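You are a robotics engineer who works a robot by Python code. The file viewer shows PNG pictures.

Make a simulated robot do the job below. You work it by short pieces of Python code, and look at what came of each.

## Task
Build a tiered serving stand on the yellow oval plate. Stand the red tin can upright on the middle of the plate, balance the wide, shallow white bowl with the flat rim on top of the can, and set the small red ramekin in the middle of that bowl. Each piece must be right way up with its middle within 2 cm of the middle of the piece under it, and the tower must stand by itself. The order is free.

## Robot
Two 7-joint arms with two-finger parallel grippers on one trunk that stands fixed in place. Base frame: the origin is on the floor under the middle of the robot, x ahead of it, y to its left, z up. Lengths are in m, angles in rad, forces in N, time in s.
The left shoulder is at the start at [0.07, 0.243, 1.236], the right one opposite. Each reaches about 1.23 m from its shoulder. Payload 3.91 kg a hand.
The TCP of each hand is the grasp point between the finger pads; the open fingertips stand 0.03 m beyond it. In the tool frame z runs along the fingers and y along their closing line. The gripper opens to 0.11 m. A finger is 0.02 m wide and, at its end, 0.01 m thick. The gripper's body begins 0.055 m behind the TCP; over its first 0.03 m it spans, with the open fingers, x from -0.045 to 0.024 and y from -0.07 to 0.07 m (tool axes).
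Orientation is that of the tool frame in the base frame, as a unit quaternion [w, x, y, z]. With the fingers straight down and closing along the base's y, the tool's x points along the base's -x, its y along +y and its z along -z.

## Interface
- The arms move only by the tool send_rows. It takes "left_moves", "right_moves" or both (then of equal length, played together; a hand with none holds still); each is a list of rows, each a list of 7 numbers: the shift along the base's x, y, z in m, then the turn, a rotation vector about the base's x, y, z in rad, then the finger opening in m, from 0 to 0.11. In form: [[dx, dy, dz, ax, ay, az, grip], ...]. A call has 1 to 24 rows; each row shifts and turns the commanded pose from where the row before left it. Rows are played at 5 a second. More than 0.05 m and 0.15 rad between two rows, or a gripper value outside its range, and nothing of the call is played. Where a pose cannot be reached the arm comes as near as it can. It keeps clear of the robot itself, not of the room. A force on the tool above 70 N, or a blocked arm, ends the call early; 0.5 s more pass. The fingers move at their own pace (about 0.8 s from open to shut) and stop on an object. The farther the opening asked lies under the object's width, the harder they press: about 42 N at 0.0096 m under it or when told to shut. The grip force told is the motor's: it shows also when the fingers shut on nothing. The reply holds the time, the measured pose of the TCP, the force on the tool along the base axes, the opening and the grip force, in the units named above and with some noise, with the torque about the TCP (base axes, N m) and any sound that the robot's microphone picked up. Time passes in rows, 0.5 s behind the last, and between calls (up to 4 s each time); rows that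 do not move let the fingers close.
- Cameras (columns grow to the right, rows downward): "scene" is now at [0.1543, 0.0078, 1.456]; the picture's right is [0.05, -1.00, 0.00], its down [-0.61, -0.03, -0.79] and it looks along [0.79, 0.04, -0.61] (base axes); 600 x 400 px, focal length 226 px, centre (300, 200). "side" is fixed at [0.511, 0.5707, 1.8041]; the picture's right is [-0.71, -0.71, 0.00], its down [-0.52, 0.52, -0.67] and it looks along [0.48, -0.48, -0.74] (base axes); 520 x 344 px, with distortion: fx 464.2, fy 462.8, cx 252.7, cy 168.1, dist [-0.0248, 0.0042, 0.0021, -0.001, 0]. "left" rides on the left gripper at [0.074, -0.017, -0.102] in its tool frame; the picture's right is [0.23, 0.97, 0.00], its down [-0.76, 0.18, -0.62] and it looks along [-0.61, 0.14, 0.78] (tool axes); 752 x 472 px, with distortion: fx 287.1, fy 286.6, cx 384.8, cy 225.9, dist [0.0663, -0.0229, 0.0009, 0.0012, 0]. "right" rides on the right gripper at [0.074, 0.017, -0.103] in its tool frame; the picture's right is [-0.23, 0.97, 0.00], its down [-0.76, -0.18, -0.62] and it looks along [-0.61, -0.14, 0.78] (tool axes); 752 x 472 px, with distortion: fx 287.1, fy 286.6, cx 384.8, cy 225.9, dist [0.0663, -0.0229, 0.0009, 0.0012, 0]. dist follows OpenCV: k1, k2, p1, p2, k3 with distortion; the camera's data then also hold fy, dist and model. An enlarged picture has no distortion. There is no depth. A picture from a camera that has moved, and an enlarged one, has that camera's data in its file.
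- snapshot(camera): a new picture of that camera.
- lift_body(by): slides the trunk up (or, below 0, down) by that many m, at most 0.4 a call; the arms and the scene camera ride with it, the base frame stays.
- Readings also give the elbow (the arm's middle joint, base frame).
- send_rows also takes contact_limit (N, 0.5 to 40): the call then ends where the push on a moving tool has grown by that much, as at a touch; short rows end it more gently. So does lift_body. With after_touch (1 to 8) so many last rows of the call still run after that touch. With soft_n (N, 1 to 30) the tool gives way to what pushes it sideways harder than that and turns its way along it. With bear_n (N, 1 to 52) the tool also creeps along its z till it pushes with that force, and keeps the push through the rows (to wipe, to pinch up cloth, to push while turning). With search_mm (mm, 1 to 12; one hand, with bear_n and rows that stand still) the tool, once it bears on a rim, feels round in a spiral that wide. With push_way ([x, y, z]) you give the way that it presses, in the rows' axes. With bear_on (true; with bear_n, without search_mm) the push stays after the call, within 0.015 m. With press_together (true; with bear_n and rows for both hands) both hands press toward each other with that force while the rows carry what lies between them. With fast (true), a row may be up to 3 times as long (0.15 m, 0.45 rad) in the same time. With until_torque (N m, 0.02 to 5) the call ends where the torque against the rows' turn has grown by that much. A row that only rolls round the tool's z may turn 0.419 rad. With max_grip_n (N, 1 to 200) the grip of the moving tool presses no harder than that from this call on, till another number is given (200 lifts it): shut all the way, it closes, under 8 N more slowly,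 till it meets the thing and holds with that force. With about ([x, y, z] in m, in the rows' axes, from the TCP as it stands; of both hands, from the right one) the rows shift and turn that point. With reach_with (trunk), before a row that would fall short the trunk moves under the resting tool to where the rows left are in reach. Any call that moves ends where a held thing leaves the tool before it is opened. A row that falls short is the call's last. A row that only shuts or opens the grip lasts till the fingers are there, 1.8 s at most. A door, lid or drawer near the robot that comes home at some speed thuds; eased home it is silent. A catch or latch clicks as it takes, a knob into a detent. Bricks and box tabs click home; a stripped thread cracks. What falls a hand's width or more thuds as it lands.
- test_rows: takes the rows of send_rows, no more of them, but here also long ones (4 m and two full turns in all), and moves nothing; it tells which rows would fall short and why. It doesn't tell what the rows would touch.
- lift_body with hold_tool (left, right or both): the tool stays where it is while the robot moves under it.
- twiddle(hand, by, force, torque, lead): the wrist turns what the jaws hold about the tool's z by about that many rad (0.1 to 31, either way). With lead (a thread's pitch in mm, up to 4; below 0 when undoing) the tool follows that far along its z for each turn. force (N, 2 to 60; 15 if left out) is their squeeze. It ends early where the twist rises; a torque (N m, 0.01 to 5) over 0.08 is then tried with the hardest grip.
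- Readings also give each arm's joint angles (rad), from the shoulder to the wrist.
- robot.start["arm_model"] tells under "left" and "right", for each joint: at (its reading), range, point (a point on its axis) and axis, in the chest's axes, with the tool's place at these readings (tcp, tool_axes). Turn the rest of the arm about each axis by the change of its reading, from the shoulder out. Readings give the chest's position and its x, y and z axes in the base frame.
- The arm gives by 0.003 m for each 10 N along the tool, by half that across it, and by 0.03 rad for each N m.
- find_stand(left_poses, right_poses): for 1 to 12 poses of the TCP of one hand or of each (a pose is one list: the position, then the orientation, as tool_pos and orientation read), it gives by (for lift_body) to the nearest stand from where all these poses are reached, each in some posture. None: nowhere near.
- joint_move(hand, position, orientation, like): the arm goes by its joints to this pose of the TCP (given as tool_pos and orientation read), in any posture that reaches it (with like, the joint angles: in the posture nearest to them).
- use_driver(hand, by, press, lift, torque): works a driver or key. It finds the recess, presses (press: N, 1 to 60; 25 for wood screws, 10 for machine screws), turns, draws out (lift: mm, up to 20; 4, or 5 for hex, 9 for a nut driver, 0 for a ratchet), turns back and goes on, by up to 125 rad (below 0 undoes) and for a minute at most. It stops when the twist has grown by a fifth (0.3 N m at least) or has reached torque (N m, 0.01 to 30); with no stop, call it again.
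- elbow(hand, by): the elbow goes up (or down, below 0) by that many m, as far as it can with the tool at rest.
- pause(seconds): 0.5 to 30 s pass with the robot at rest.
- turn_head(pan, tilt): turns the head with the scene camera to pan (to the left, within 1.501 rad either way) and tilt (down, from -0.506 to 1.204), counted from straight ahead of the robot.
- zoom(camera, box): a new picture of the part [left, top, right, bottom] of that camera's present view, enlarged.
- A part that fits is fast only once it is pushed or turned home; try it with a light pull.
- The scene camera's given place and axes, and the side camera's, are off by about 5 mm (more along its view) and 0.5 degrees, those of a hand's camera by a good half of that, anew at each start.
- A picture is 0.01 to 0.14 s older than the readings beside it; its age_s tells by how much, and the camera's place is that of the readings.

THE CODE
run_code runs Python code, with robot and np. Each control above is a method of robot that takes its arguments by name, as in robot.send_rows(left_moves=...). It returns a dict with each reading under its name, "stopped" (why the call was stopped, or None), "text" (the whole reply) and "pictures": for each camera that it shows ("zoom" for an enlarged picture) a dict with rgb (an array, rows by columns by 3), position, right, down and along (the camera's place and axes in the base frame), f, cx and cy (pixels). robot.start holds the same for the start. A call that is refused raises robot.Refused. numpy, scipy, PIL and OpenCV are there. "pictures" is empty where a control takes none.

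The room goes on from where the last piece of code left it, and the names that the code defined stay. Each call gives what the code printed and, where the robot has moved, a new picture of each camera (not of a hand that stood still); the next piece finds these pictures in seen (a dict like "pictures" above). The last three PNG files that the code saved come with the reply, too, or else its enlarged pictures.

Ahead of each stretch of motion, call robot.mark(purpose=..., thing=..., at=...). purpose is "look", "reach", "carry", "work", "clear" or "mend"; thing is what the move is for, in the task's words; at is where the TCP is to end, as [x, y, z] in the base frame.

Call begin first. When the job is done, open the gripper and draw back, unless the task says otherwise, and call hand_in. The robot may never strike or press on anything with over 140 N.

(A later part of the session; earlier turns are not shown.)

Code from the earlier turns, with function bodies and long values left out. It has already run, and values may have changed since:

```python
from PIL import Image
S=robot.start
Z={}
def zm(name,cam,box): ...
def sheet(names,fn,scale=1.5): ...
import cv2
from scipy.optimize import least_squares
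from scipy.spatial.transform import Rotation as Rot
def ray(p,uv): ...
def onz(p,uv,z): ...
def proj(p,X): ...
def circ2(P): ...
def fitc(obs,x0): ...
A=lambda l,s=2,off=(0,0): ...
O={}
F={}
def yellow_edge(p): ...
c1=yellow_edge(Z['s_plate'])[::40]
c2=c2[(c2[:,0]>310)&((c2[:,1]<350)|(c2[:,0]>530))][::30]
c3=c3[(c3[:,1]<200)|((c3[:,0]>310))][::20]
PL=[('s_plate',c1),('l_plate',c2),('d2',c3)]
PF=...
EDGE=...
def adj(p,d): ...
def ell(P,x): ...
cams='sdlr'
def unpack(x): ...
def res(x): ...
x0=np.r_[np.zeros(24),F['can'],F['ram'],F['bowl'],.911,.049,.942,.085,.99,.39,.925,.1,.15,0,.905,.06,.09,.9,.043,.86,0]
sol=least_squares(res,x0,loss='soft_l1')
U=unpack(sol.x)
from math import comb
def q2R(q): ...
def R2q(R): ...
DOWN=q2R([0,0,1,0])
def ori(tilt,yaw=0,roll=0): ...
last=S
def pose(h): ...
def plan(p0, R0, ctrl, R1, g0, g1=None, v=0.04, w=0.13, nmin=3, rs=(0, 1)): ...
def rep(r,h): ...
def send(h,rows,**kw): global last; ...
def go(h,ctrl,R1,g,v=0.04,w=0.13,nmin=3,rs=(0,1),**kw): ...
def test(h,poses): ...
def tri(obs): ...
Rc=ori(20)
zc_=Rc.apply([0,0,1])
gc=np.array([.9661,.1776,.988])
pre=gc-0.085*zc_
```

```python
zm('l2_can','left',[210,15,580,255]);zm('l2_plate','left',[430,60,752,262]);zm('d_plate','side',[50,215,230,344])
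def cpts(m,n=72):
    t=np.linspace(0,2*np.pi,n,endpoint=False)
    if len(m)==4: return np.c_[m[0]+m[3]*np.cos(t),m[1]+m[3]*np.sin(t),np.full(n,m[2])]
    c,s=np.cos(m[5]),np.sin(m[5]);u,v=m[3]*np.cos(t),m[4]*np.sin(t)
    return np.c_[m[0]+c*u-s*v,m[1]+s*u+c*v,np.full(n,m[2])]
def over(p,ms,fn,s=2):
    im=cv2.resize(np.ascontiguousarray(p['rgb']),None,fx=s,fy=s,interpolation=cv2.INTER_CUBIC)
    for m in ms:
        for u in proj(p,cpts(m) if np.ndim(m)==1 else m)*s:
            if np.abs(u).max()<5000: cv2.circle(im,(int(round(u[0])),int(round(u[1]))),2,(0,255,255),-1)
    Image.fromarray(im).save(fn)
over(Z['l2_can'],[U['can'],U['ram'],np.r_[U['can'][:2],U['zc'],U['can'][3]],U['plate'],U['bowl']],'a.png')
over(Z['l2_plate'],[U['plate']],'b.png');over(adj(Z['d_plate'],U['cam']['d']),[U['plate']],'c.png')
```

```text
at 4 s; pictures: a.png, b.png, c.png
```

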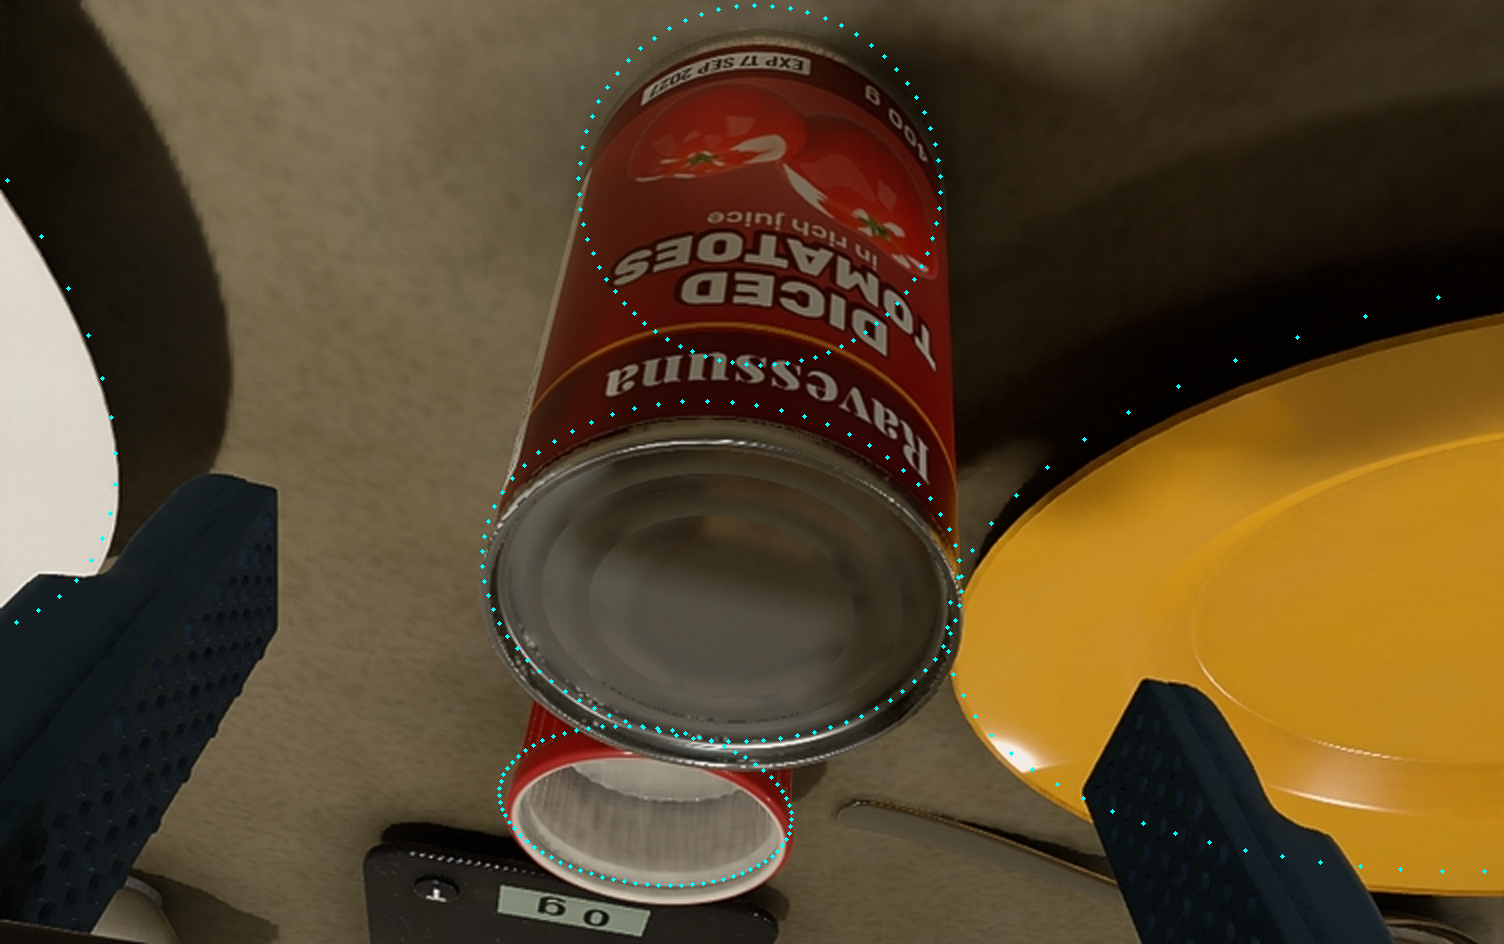

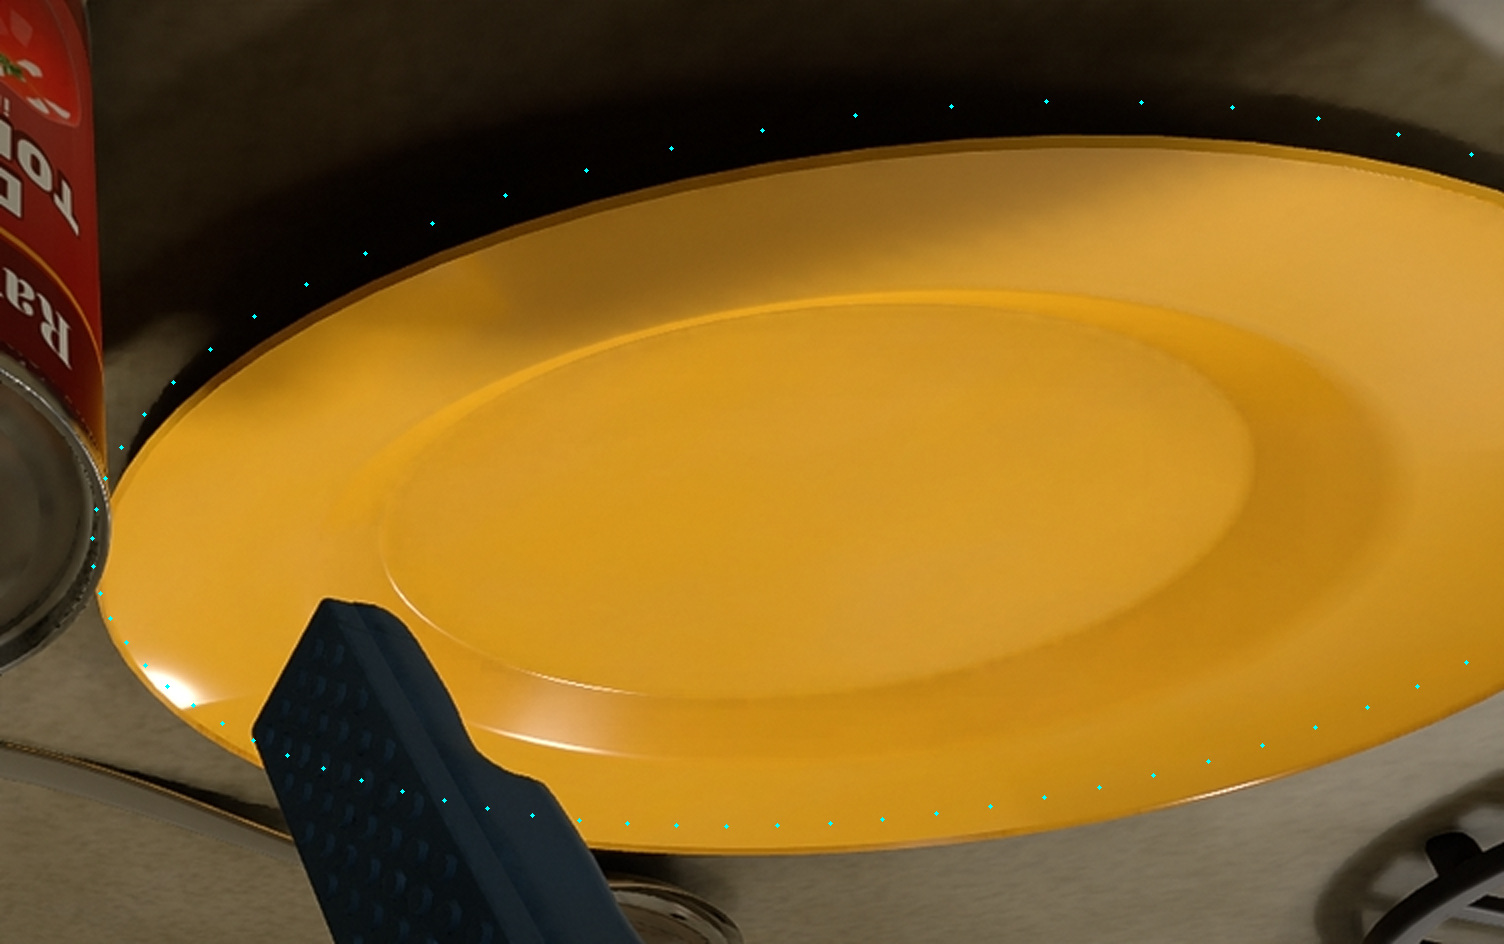

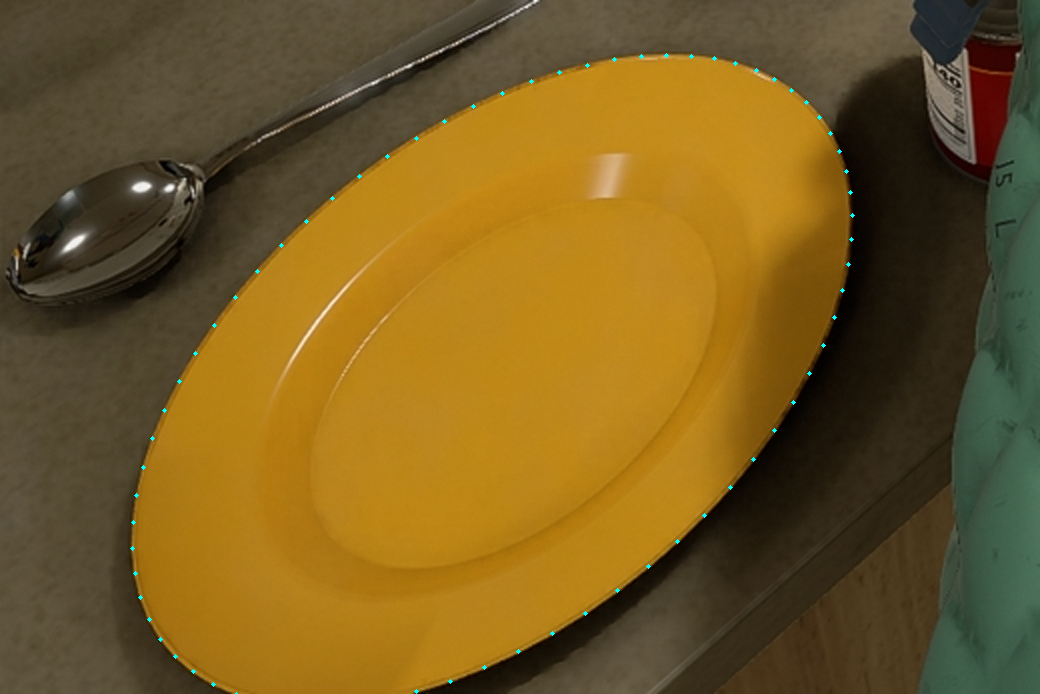

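```python
def adj(p,d):
    q=dict(p);B=np.c_[p['right'],p['down'],p['along']];R=Rot.from_rotvec(B@d[3:]).as_matrix();q['position']=p['position']+B@d[:3]
    for k in('right','down','along'):q[k]=R@p[k]
    return q
O['can'].append(('l2_can',A([(481,580),(503,515),(560,467),(640,441),(730,437),(830,457),(910,505),(952,562),(962,615),(935,695),(860,750),(740,769),(630,751),(540,700),(495,640)])))
O['canbot'].append(('l2_can',A([(610,115),(650,68),(710,38),(770,30),(840,47),(900,93),(932,150)])))
O['ram'].append(('l2_can',A([(505,812),(520,772),(560,750),(770,795),(792,840),(765,882),(680,905),(600,895),(530,858)])))
PL.append(('l2_plate',A([(112,505),(200,400),(350,305),(520,232),(720,178),(900,151),(1100,140),(1300,153),(1480,193),(1480,703),(1300,771),(1100,819),(900,847),(700,854),(240,757),(150,690),(103,610)])))
PL.append(('d_plate',A([(133,540),(165,410),(260,268),(400,146),(540,78),(670,54),(780,80),(845,165),(845,280),(780,425),(660,556),(520,650),(400,692),(220,683),(155,628)])))
PF.append(('l2_plate',A([(383,545),(420,460),(520,390),(700,325),(900,303),(1100,325),(1220,390),(1253,460),(1200,560),(1050,645),(880,687),(720,698),(550,677),(430,620)])))
PF.append(('d_plate',A([(310,480),(340,378),(400,298),(500,226),(610,198),(690,225),(716,300),(680,405),(600,495),(500,555),(420,568),(340,542)])))
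sol=least_squares(res,x0,loss='soft_l1');U=unpack(sol.x)
for k,v in U.items():print(k,v)
print(np.sqrt((sol.fun**2).mean()));print(np.sqrt(np.diag(np.linalg.inv(sol.jac.T@sol.jac)))[24:])
p,R=pose('left');tips=p+R.apply([[x,y,.03] for x in(-.01,0,.01) for y in(-.055,.055)])
over(adj(Z['l2_can'],U['cam']['l']),[U['can'],U['ram'],np.r_[U['can'][:2],U['zc'],U['can'][3]],U['plate'],U['bowl'],tips],'a.png')
print(proj(Z['l2_can'],tips)*2)
print(R.inv().apply(Z['l2_can']['position']-p),R.inv().apply(Z['l2_can']['along']))
p,R=pose('right');tips=p+R.apply([[x,y,.03] for x in(-.01,0,.01) for y in(-.055,.055)])
over(adj(Z['s_rh'],U['cam']['s']),[tips],'b.png');over(adj(Z['d_rh'],U['cam']['d']),[tips],'c.png')
r=robot.snapshot(camera='left');print(r['text'])
```

```text
cam {'s': array([-0.0024, -0.0064, -0.001 , -0.0008,  0.0083, -0.0003]), 'd': array([-0.0006,  0.0004, -0.001 , -0.0017,  0.0031, -0.0057]), 'l': array([-0.0002, -0.0021, -0.0008,  0.0044, -0.0016, -0.0089]), 'r': array([-0.0006, -0.    , -0.0016,  0.    ,  0.0029, -0.0013])}
can [0.9651 0.1771 1.0193 0.0373]
ram [1.1351 0.1865 0.9542 0.0455]
bowl [ 1.0072 -0.0611  0.9555  0.1148]
bf [0.9167 0.0493]
bi [0.9522 0.0837]
plate [1.0117 0.4019 0.9355 0.1074 0.156  0.1119]
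pf [0.916  0.0614 0.09  ]
zc 0.9100297714387283
rb 0.04363017655511333
edge [ 0.8774 -0.0043]
0.7359225844897224
[0.0017 0.0016 0.0021 0.0002 0.002  0.0017 0.0023 0.0003 0.0019 0.0017 0.0022 0.0004 0.0023 0.0003 0.0023 0.0007 0.0018 0.0018 0.0023 0.0003 0.0004 0.0053
 0.0024 0.0006 0.0006 0.0023 0.0007 0.0019 0.0039]
[[ 284.7347  632.363 ]
 [1069.0039  784.4619]
 [ 284.5866  563.4373]
 [1098.6769  727.9918]
 [ 284.4253  488.4558]
 [1130.6946  667.0597]]
[ 0.0748 -0.017  -0.1034] [-0.6077  0.1408  0.7815]
taken
at 4 s; pictures: a.png, b.png, c.png
```

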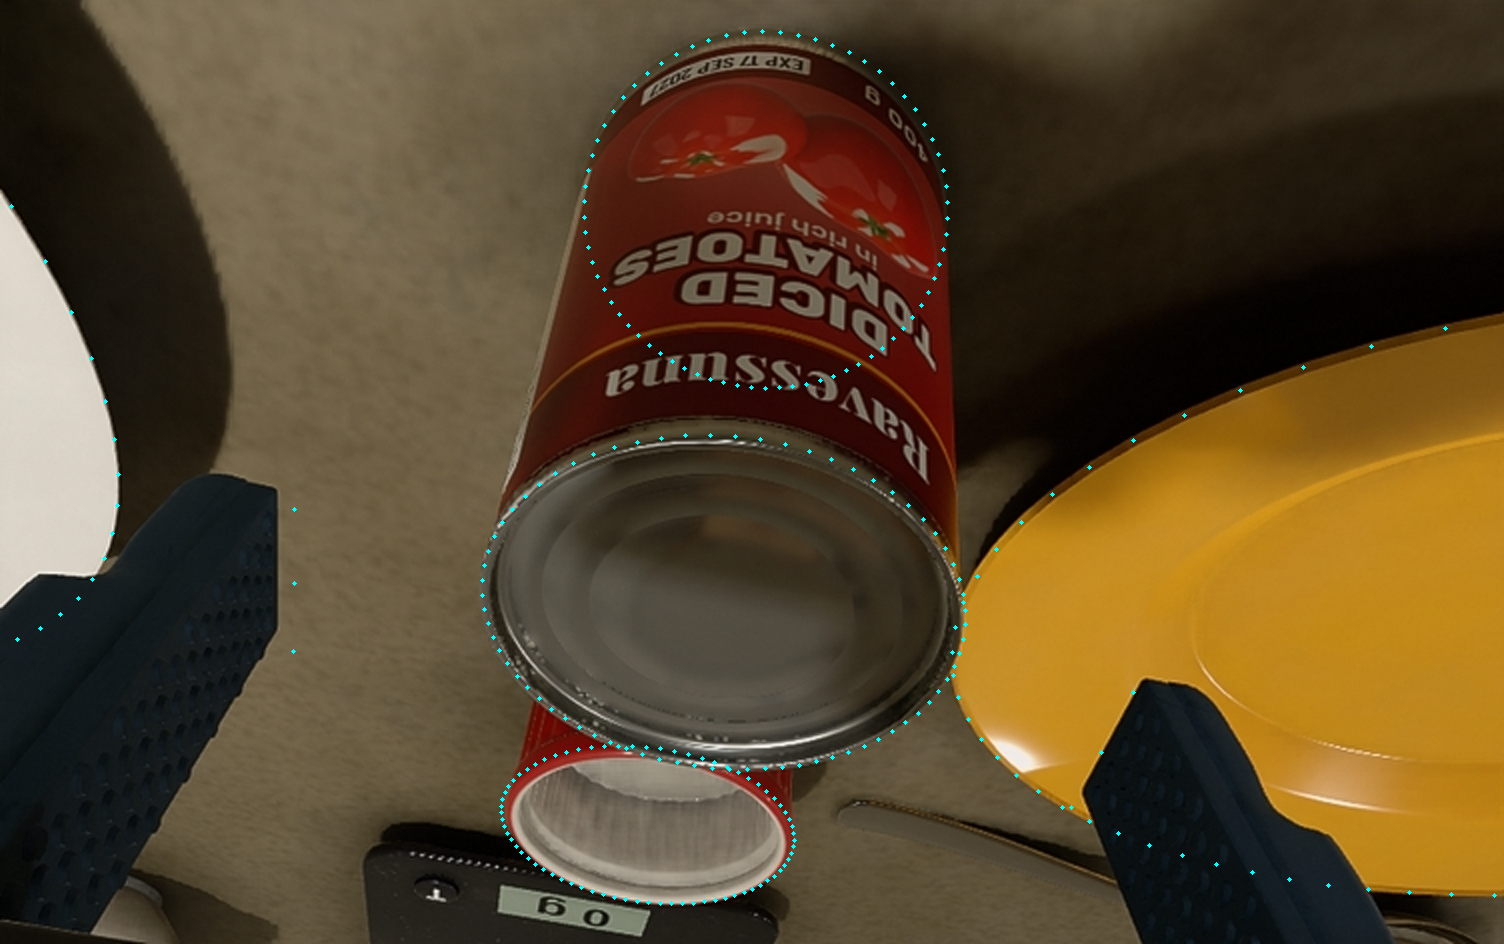

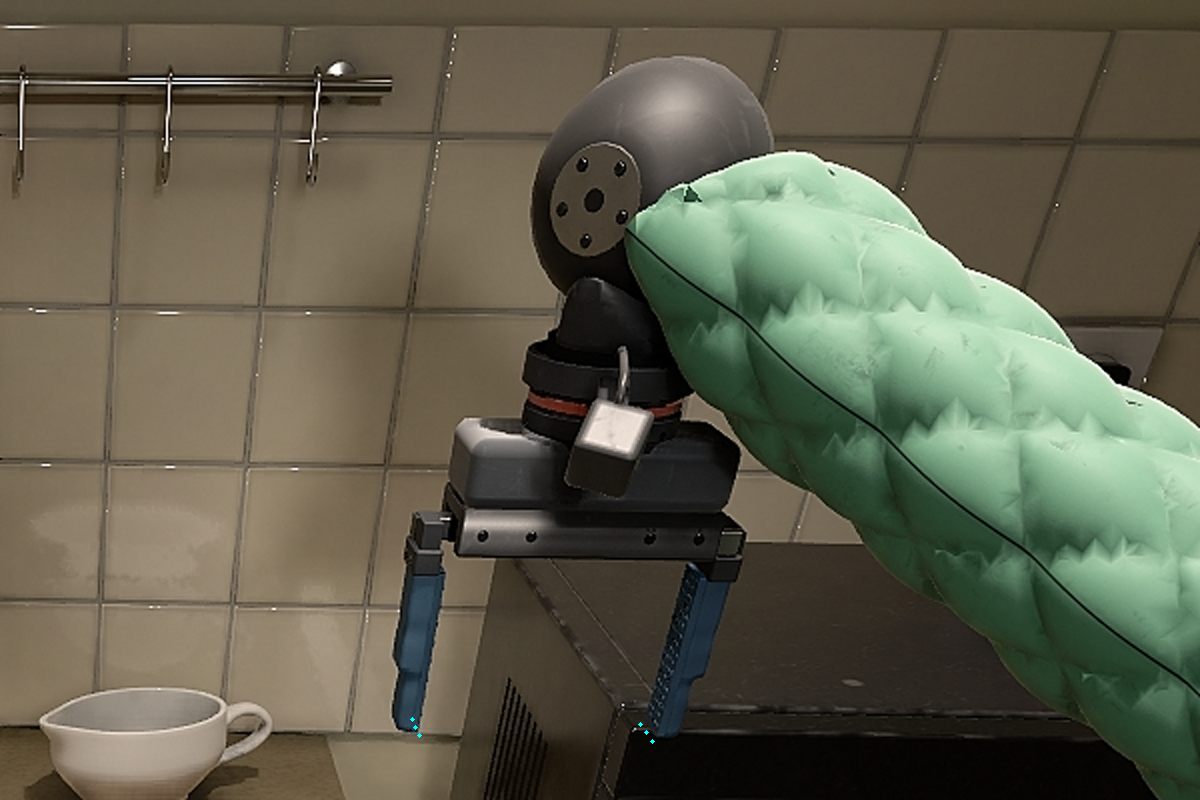

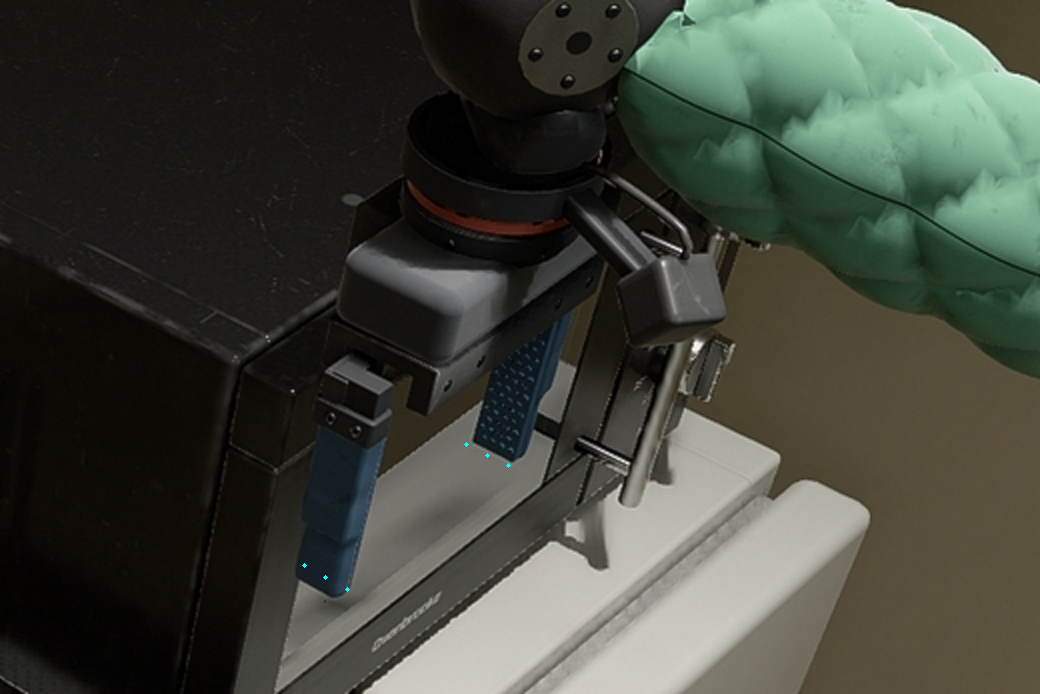

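```python
gc=np.array([.9657,.1775,.991])
robot.mark(purpose='reach',thing='red tin can',at=gc.tolist())
p,R=pose('left')
rows=plan(p,R,[gc],Rc,0.11,v=0.025)+[[0,0,0,0,0,0,0.06]]
send('left',rows)
```

```text
stopped: None | t 6.3 {'tool_pos': [0.9639, 0.1789, 0.9881], 'orientation': [0.172, 0.0, 0.985, 0.0], 'contact_force': [-0.8, 0.4, -0.2], 'ft_torque': [-0.03, -0.03, 0.05], 'opening': 0.0743, 'gripper_force': 41.7, 'joint angles': [1.312, 0.602, -1.278, 1.475, 1.082, -1.45, 0.826], 'elbow': [0.524, 0.5204, 1.1257]} {'chest position': [0.0153, 0.0003, 1.2362]}
at 6 s; pictures: scene, left, side
```

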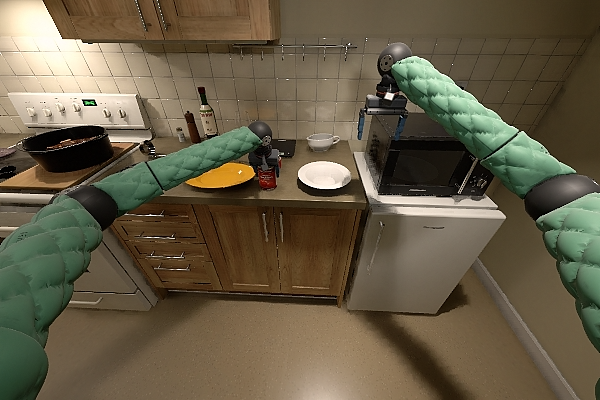

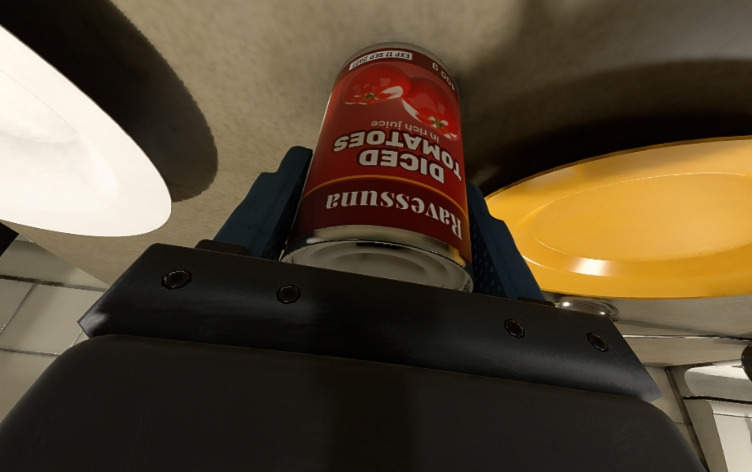

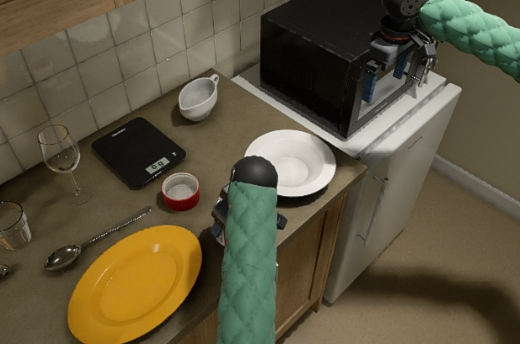

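```python
p,R=pose('left');tc=np.array([1.011,.402,p[2]+.006])
robot.mark(purpose='carry',thing='red tin can',at=tc.tolist())
go('left',[p+[0,0,.11],tc+[0,0,.10],tc+[0,0,.016]],None,0.06,v=0.035)
zm('l3','left',[150,0,650,314]);over(adj(Z['l3'],U['cam']['l']),[U['plate'],np.r_[U['plate'][:2],.932,.0373],np.r_[U['plate'][:2],1.041,.0373]],'a.png')
zm('s3','scene',[175,135,265,200]);over(adj(Z['s3'],U['cam']['s']),[U['plate'],np.r_[U['plate'][:2],.932,.0373],np.r_[U['plate'][:2],1.041,.0373]],'b.png')
```

```text
stopped: None | t 10.0 {'tool_pos': [1.0113, 0.4026, 1.0123], 'orientation': [0.174, 0.0, 0.985, 0.001], 'contact_force': [-0.4, 0.1, -5.0], 'ft_torque': [0.02, 0.02, 0.01], 'opening': 0.0743, 'gripper_force': 42.4, 'joint angles': [1.326, 0.771, -1.215, 1.29, 1.183, -1.375, 0.476], 'elbow': [0.4725, 0.5958, 1.1494]} {'chest position': [0.0153, 0.0026, 1.2343]}
at 10 s; pictures: scene, left, side, a.png, b.png
```

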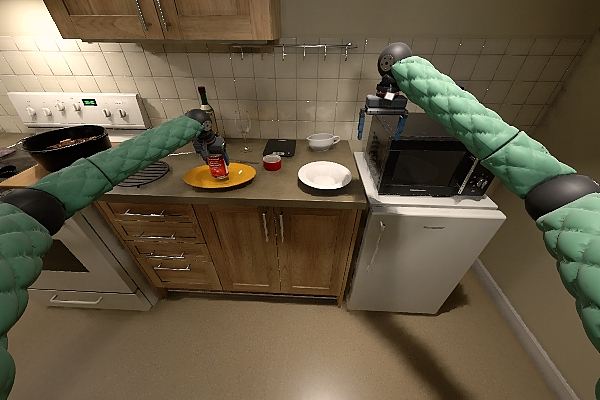

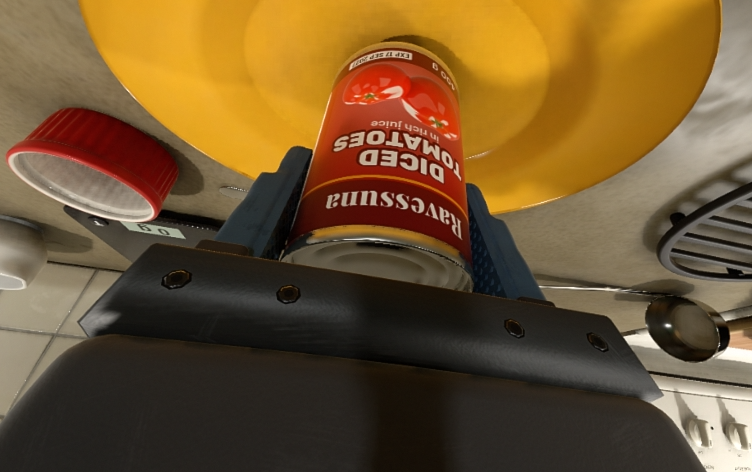

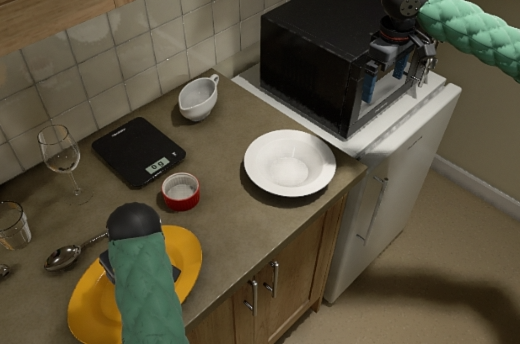

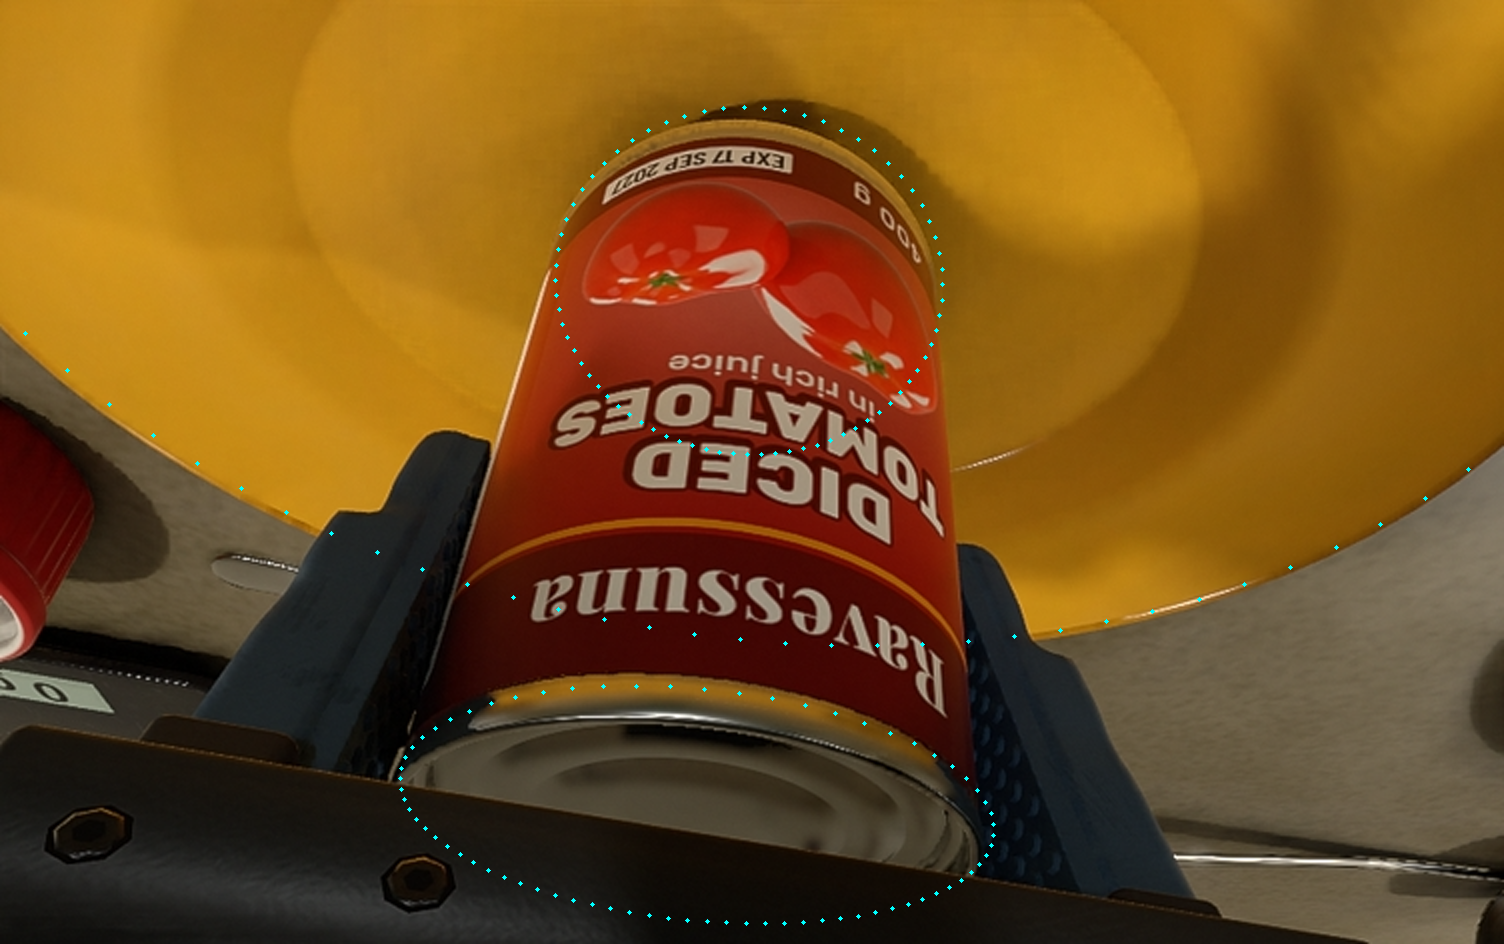

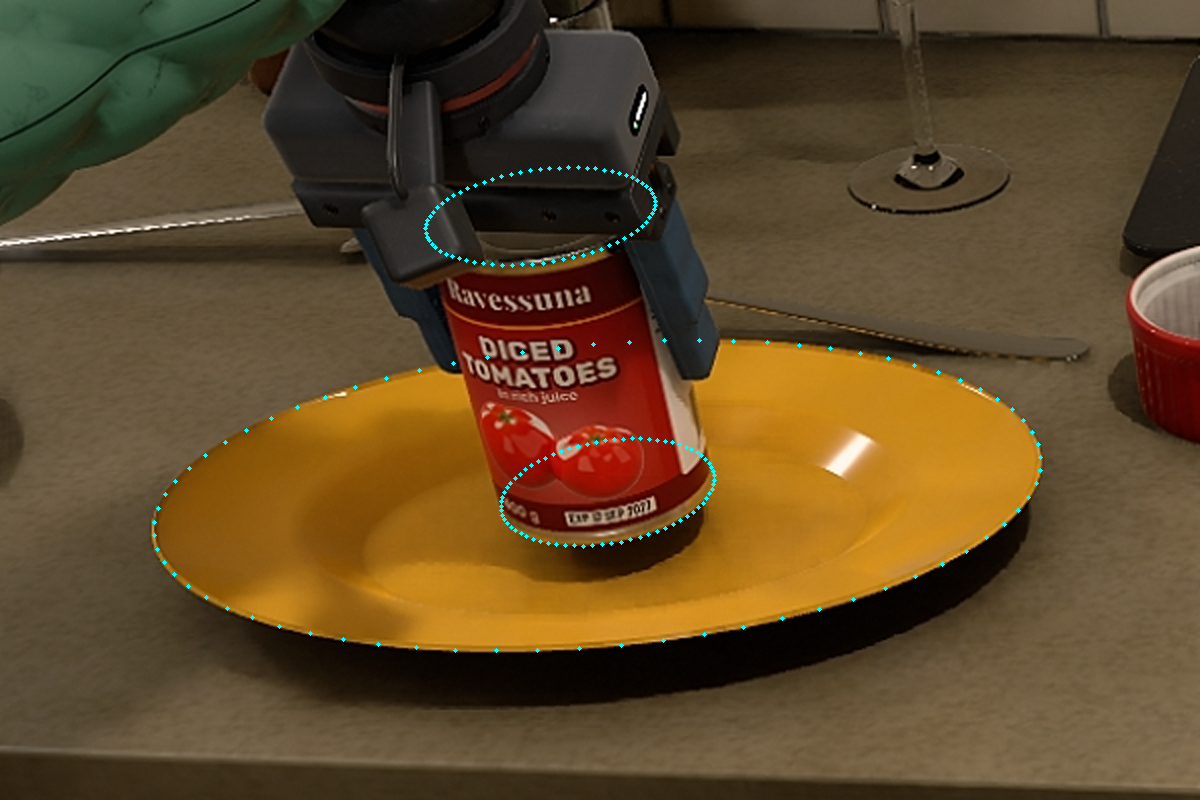

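```python
send('left',[[0,0,-.004,0,0,0,.06]]*3+[[0,0,-.0015,0,0,0,.06]]*9,contact_limit=4)
print(last['text'])
```

```text
stopped: stopped in row 10 (left hand): the force on the tool changed by as much as was asked; the commanded pose now lies on the row's line, as far along as the tool got | t 12.5 {'tool_pos': [1.0083, 0.4016, 0.9939], 'orientation': [0.173, 0.001, 0.985, 0.0], 'contact_force': [0.6, -0.1, -2.1], 'ft_torque': [-0.02, 0.03, 0.0], 'opening': 0.0743, 'gripper_force': 41.9, 'joint angles': [1.306, 0.771, -1.213, 1.29, 1.173, -1.358, 0.48], 'elbow': [0.471, 0.5934, 1.1375]} {'chest position': [0.0151, 0.0024, 1.2342]}
time: 12.5
left_tool_pos: [1.0083, 0.4016, 0.9939]
left_orientation: [0.173, 0.001, 0.985, 0.0]
left_contact_force: [0.6, -0.1, -2.1]
left_ft_torque: [-0.02, 0.03, 0.0]
left_opening: 0.0743
left_gripper_force: 41.9
left_joint angles: [1.306, 0.771, -1.213, 1.29, 1.173, -1.358, 0.48]
left_elbow: [0.471, 0.5934, 1.1375]
right_tool_pos: [0.8911, -0.2165, 1.1932]
right_orientation: [-0.001, 0.0, 1.0, -0.001]
right_contact_force: [0.7, 0.3, 0.1]
right_ft_torque: [0.02, 0.0, 0.0]
right_opening: 0.1103
right_gripper_force: 0.0
right_joint angles: [1.41, 0.586, -1.005, 1.471, 1.363, -2.021, 0.796]
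right_elbow: [0.5319, -0.5155, 1.1794]
left joints allow a turn about the tool's z of: [3.491, -2.618]
trunk travel left (down, up): [-0.681, 0.259]
chest position: [0.0151, 0.0024, 1.2342]
chest axes: [[0.9999, 0.0, -0.012], [0.0, 1.0, -0.0011], [0.012, 0.0011, 0.9999]]
head pan, tilt: [0.054, 0.644]
stopped in row 10 (left hand): the force on the tool changed by as much as was asked; the commanded pose now lies on the row's line, as far along as the tool got
at 13 s; pictures: scene, left, side
```

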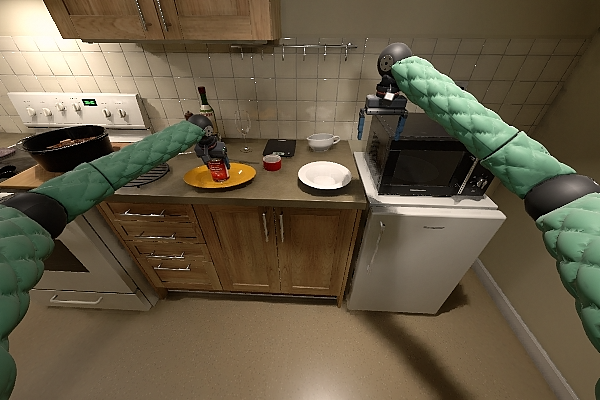

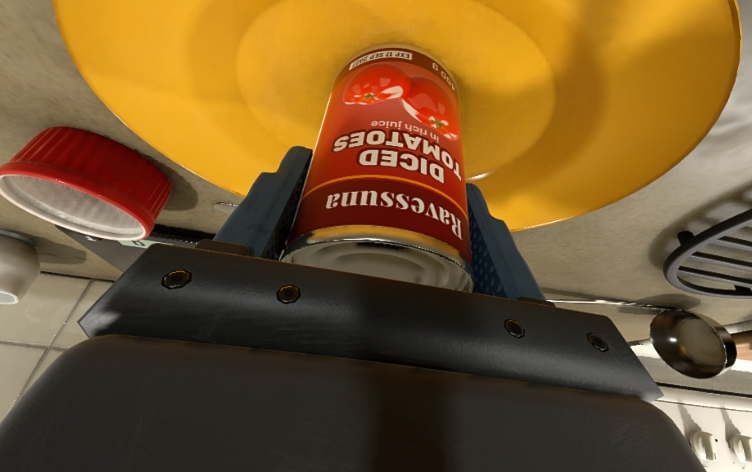

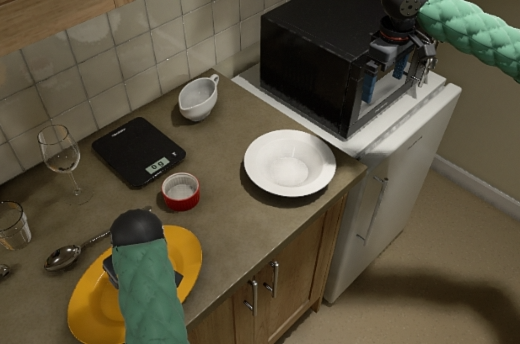

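```python
p,R=pose('left');up=p+[-.005,0,.085]
robot.mark(purpose='clear',thing='red tin can',at=up.tolist())
send('left',[[0,0,0,0,0,0,.11]]+plan(p,R,[up],R,.11,v=.035))
Rr=ori(30);zr=Rr.apply([0,0,1]);gr=np.array([1.127,.1865,.963]);pre=gr-.06*zr
robot.mark(purpose='reach',thing='small red ramekin',at=gr.tolist())
send('left',plan(up,R,[up+[.01,-.07,.025],pre-.09*zr+[0,.01,0],pre],Rr,.11,v=.04))
zm('l4','left',[210,60,580,300]);over(adj(Z['l4'],U['cam']['l']),[U['ram'],np.r_[U['ram'][:2],.912,U['rb']]],'a.png')
zm('s4','scene',[175,135,295,215]);over(adj(Z['s4'],U['cam']['s']),[U['plate'],np.r_[U['plate'][:2],.916,.0373],np.r_[U['plate'][:2],1.025,.0373]],'b.png')
```

```text
stopped: None | t 14.5 {'tool_pos': [1.0067, 0.4028, 1.0796], 'orientation': [0.172, 0.001, 0.985, 0.0], 'contact_force': [0.5, 0.2, 0.1], 'ft_torque': [-0.02, 0.03, -0.01], 'opening': 0.1095, 'gripper_force': 0.0, 'joint angles': [1.393, 0.777, -1.194, 1.304, 1.211, -1.457, 0.475], 'elbow': [0.4762, 0.5968, 1.1773]} {'chest position': [0.0153, 0.0015, 1.2339]}
stopped: None | t 17.5 {'tool_pos': [1.0985, 0.1872, 1.0134], 'orientation': [0.259, -0.001, 0.966, 0.001], 'contact_force': [0.5, 0.6, -0.7], 'ft_torque': [0.01, -0.02, 0.01], 'opening': 0.1095, 'gripper_force': 0.1, 'joint angles': [1.358, 0.45, -1.248, 1.115, 0.977, -1.255, 0.654], 'elbow': [0.5623, 0.4442, 1.1425]} {'chest position': [0.0148, -0.0003, 1.2366]}
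at 18 s; pictures: scene, left, side, a.png, b.png
```

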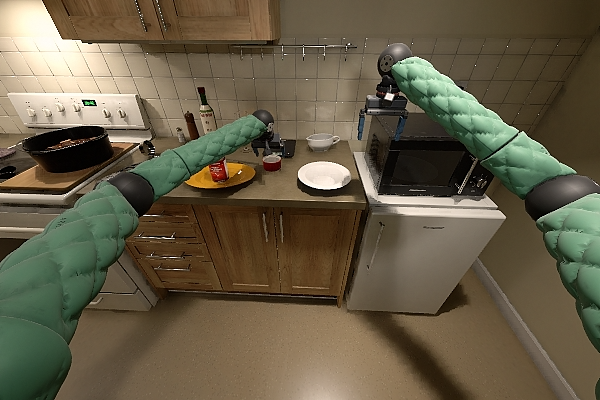

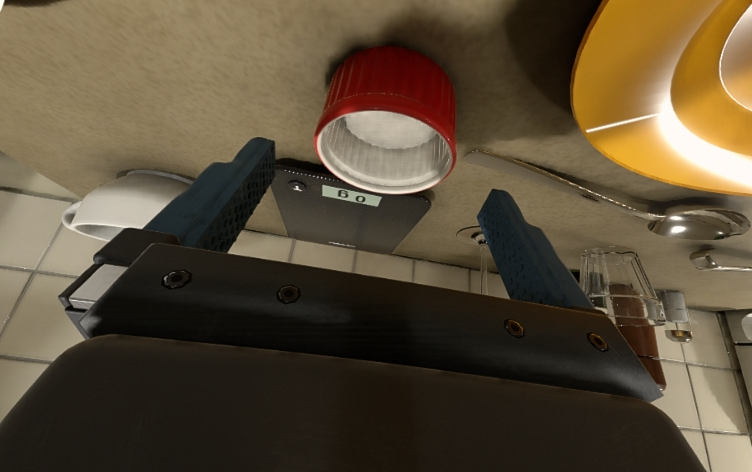

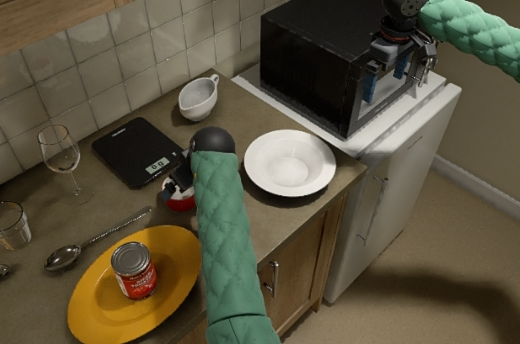

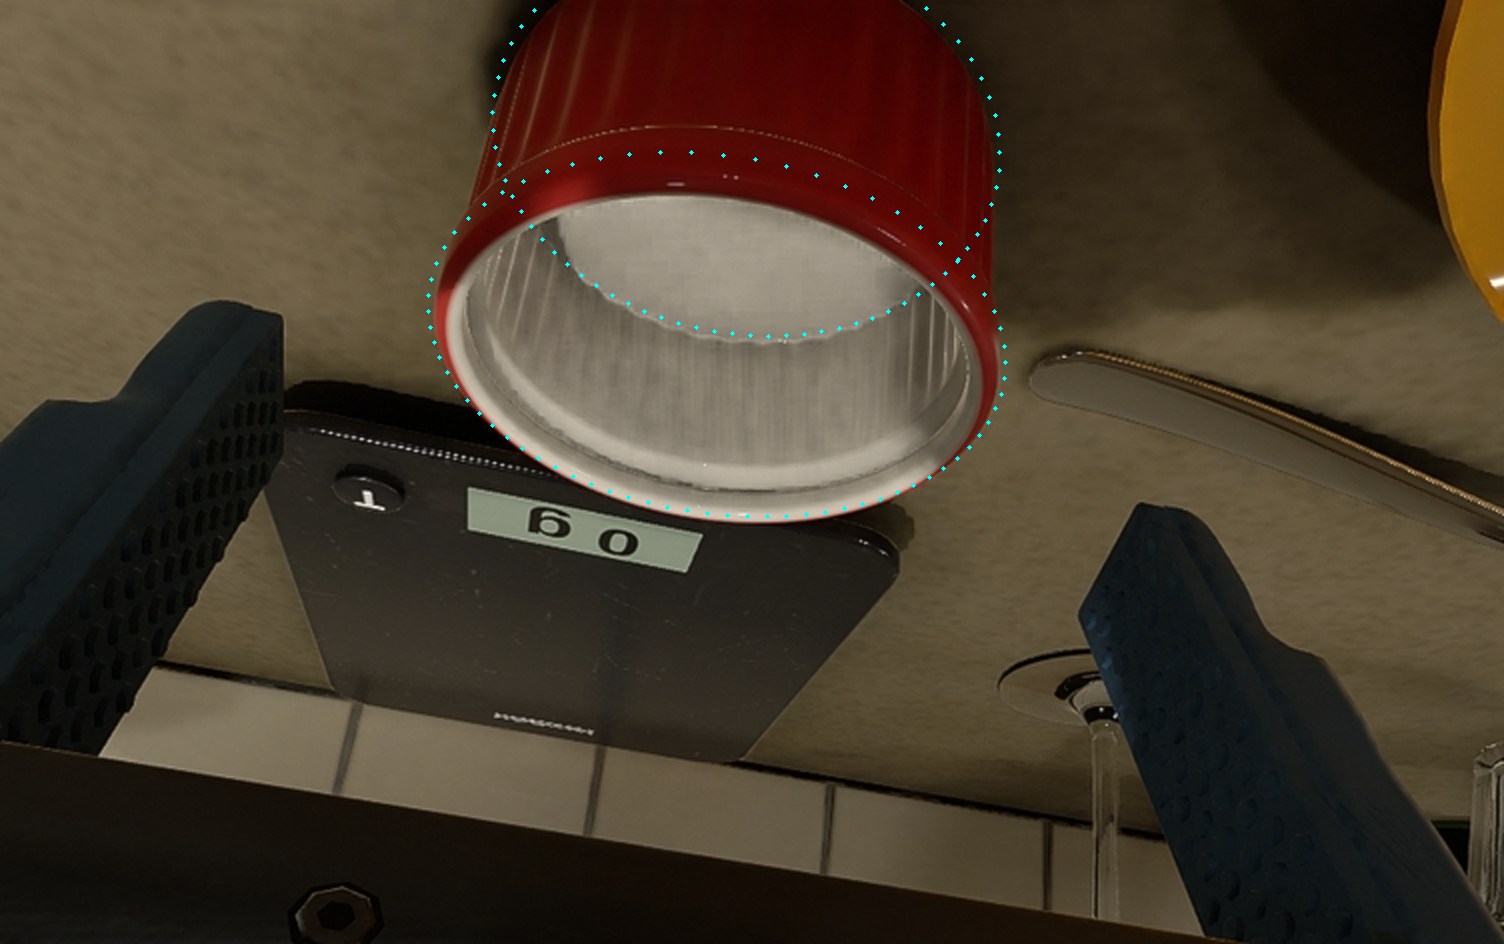

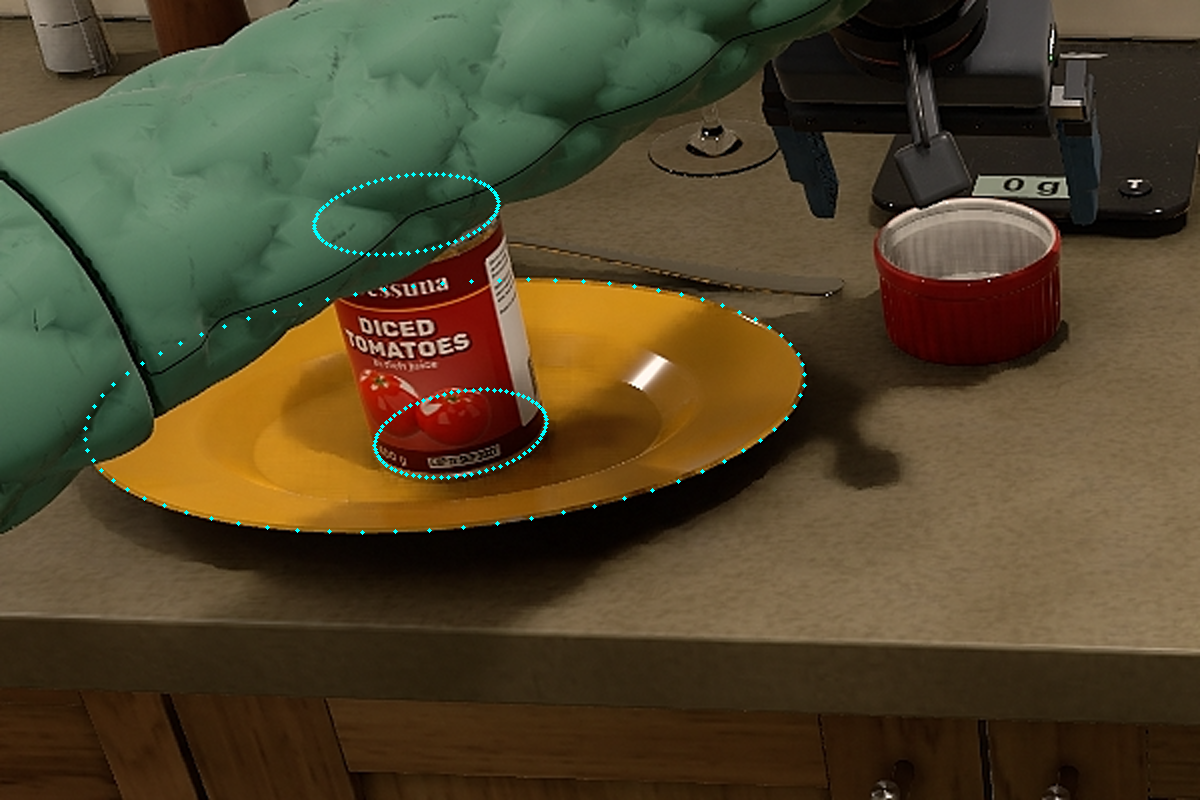

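```python
gr=np.array([1.129,.1868,.961]);p,R=pose('left')
robot.mark(purpose='reach',thing='small red ramekin',at=gr.tolist())
send('left',plan(p,R,[gr],R,.11,v=.02)+[[0,0,0,0,0,0,.075]],max_grip_n=25)
zm('l5','left',[180,40,600,310]);over(adj(Z['l5'],U['cam']['l']),[U['ram'],np.r_[U['ram'][:2],.912,U['rb']]],'a.png')
```

```text
stopped: None | t 20.0 {'tool_pos': [1.1297, 0.1859, 0.9621], 'orientation': [0.259, -0.001, 0.966, 0.002], 'contact_force': [-0.3, -0.4, 0.5], 'ft_torque': [0.04, -0.02, 0.07], 'opening': 0.0893, 'gripper_force': 24.3, 'joint angles': [1.333, 0.384, -1.265, 0.962, 0.974, -1.162, 0.595], 'elbow': [0.5718, 0.411, 1.127]} {'chest position': [0.0148, -0.0006, 1.2365]}
at 20 s; pictures: scene, left, side, a.png
```

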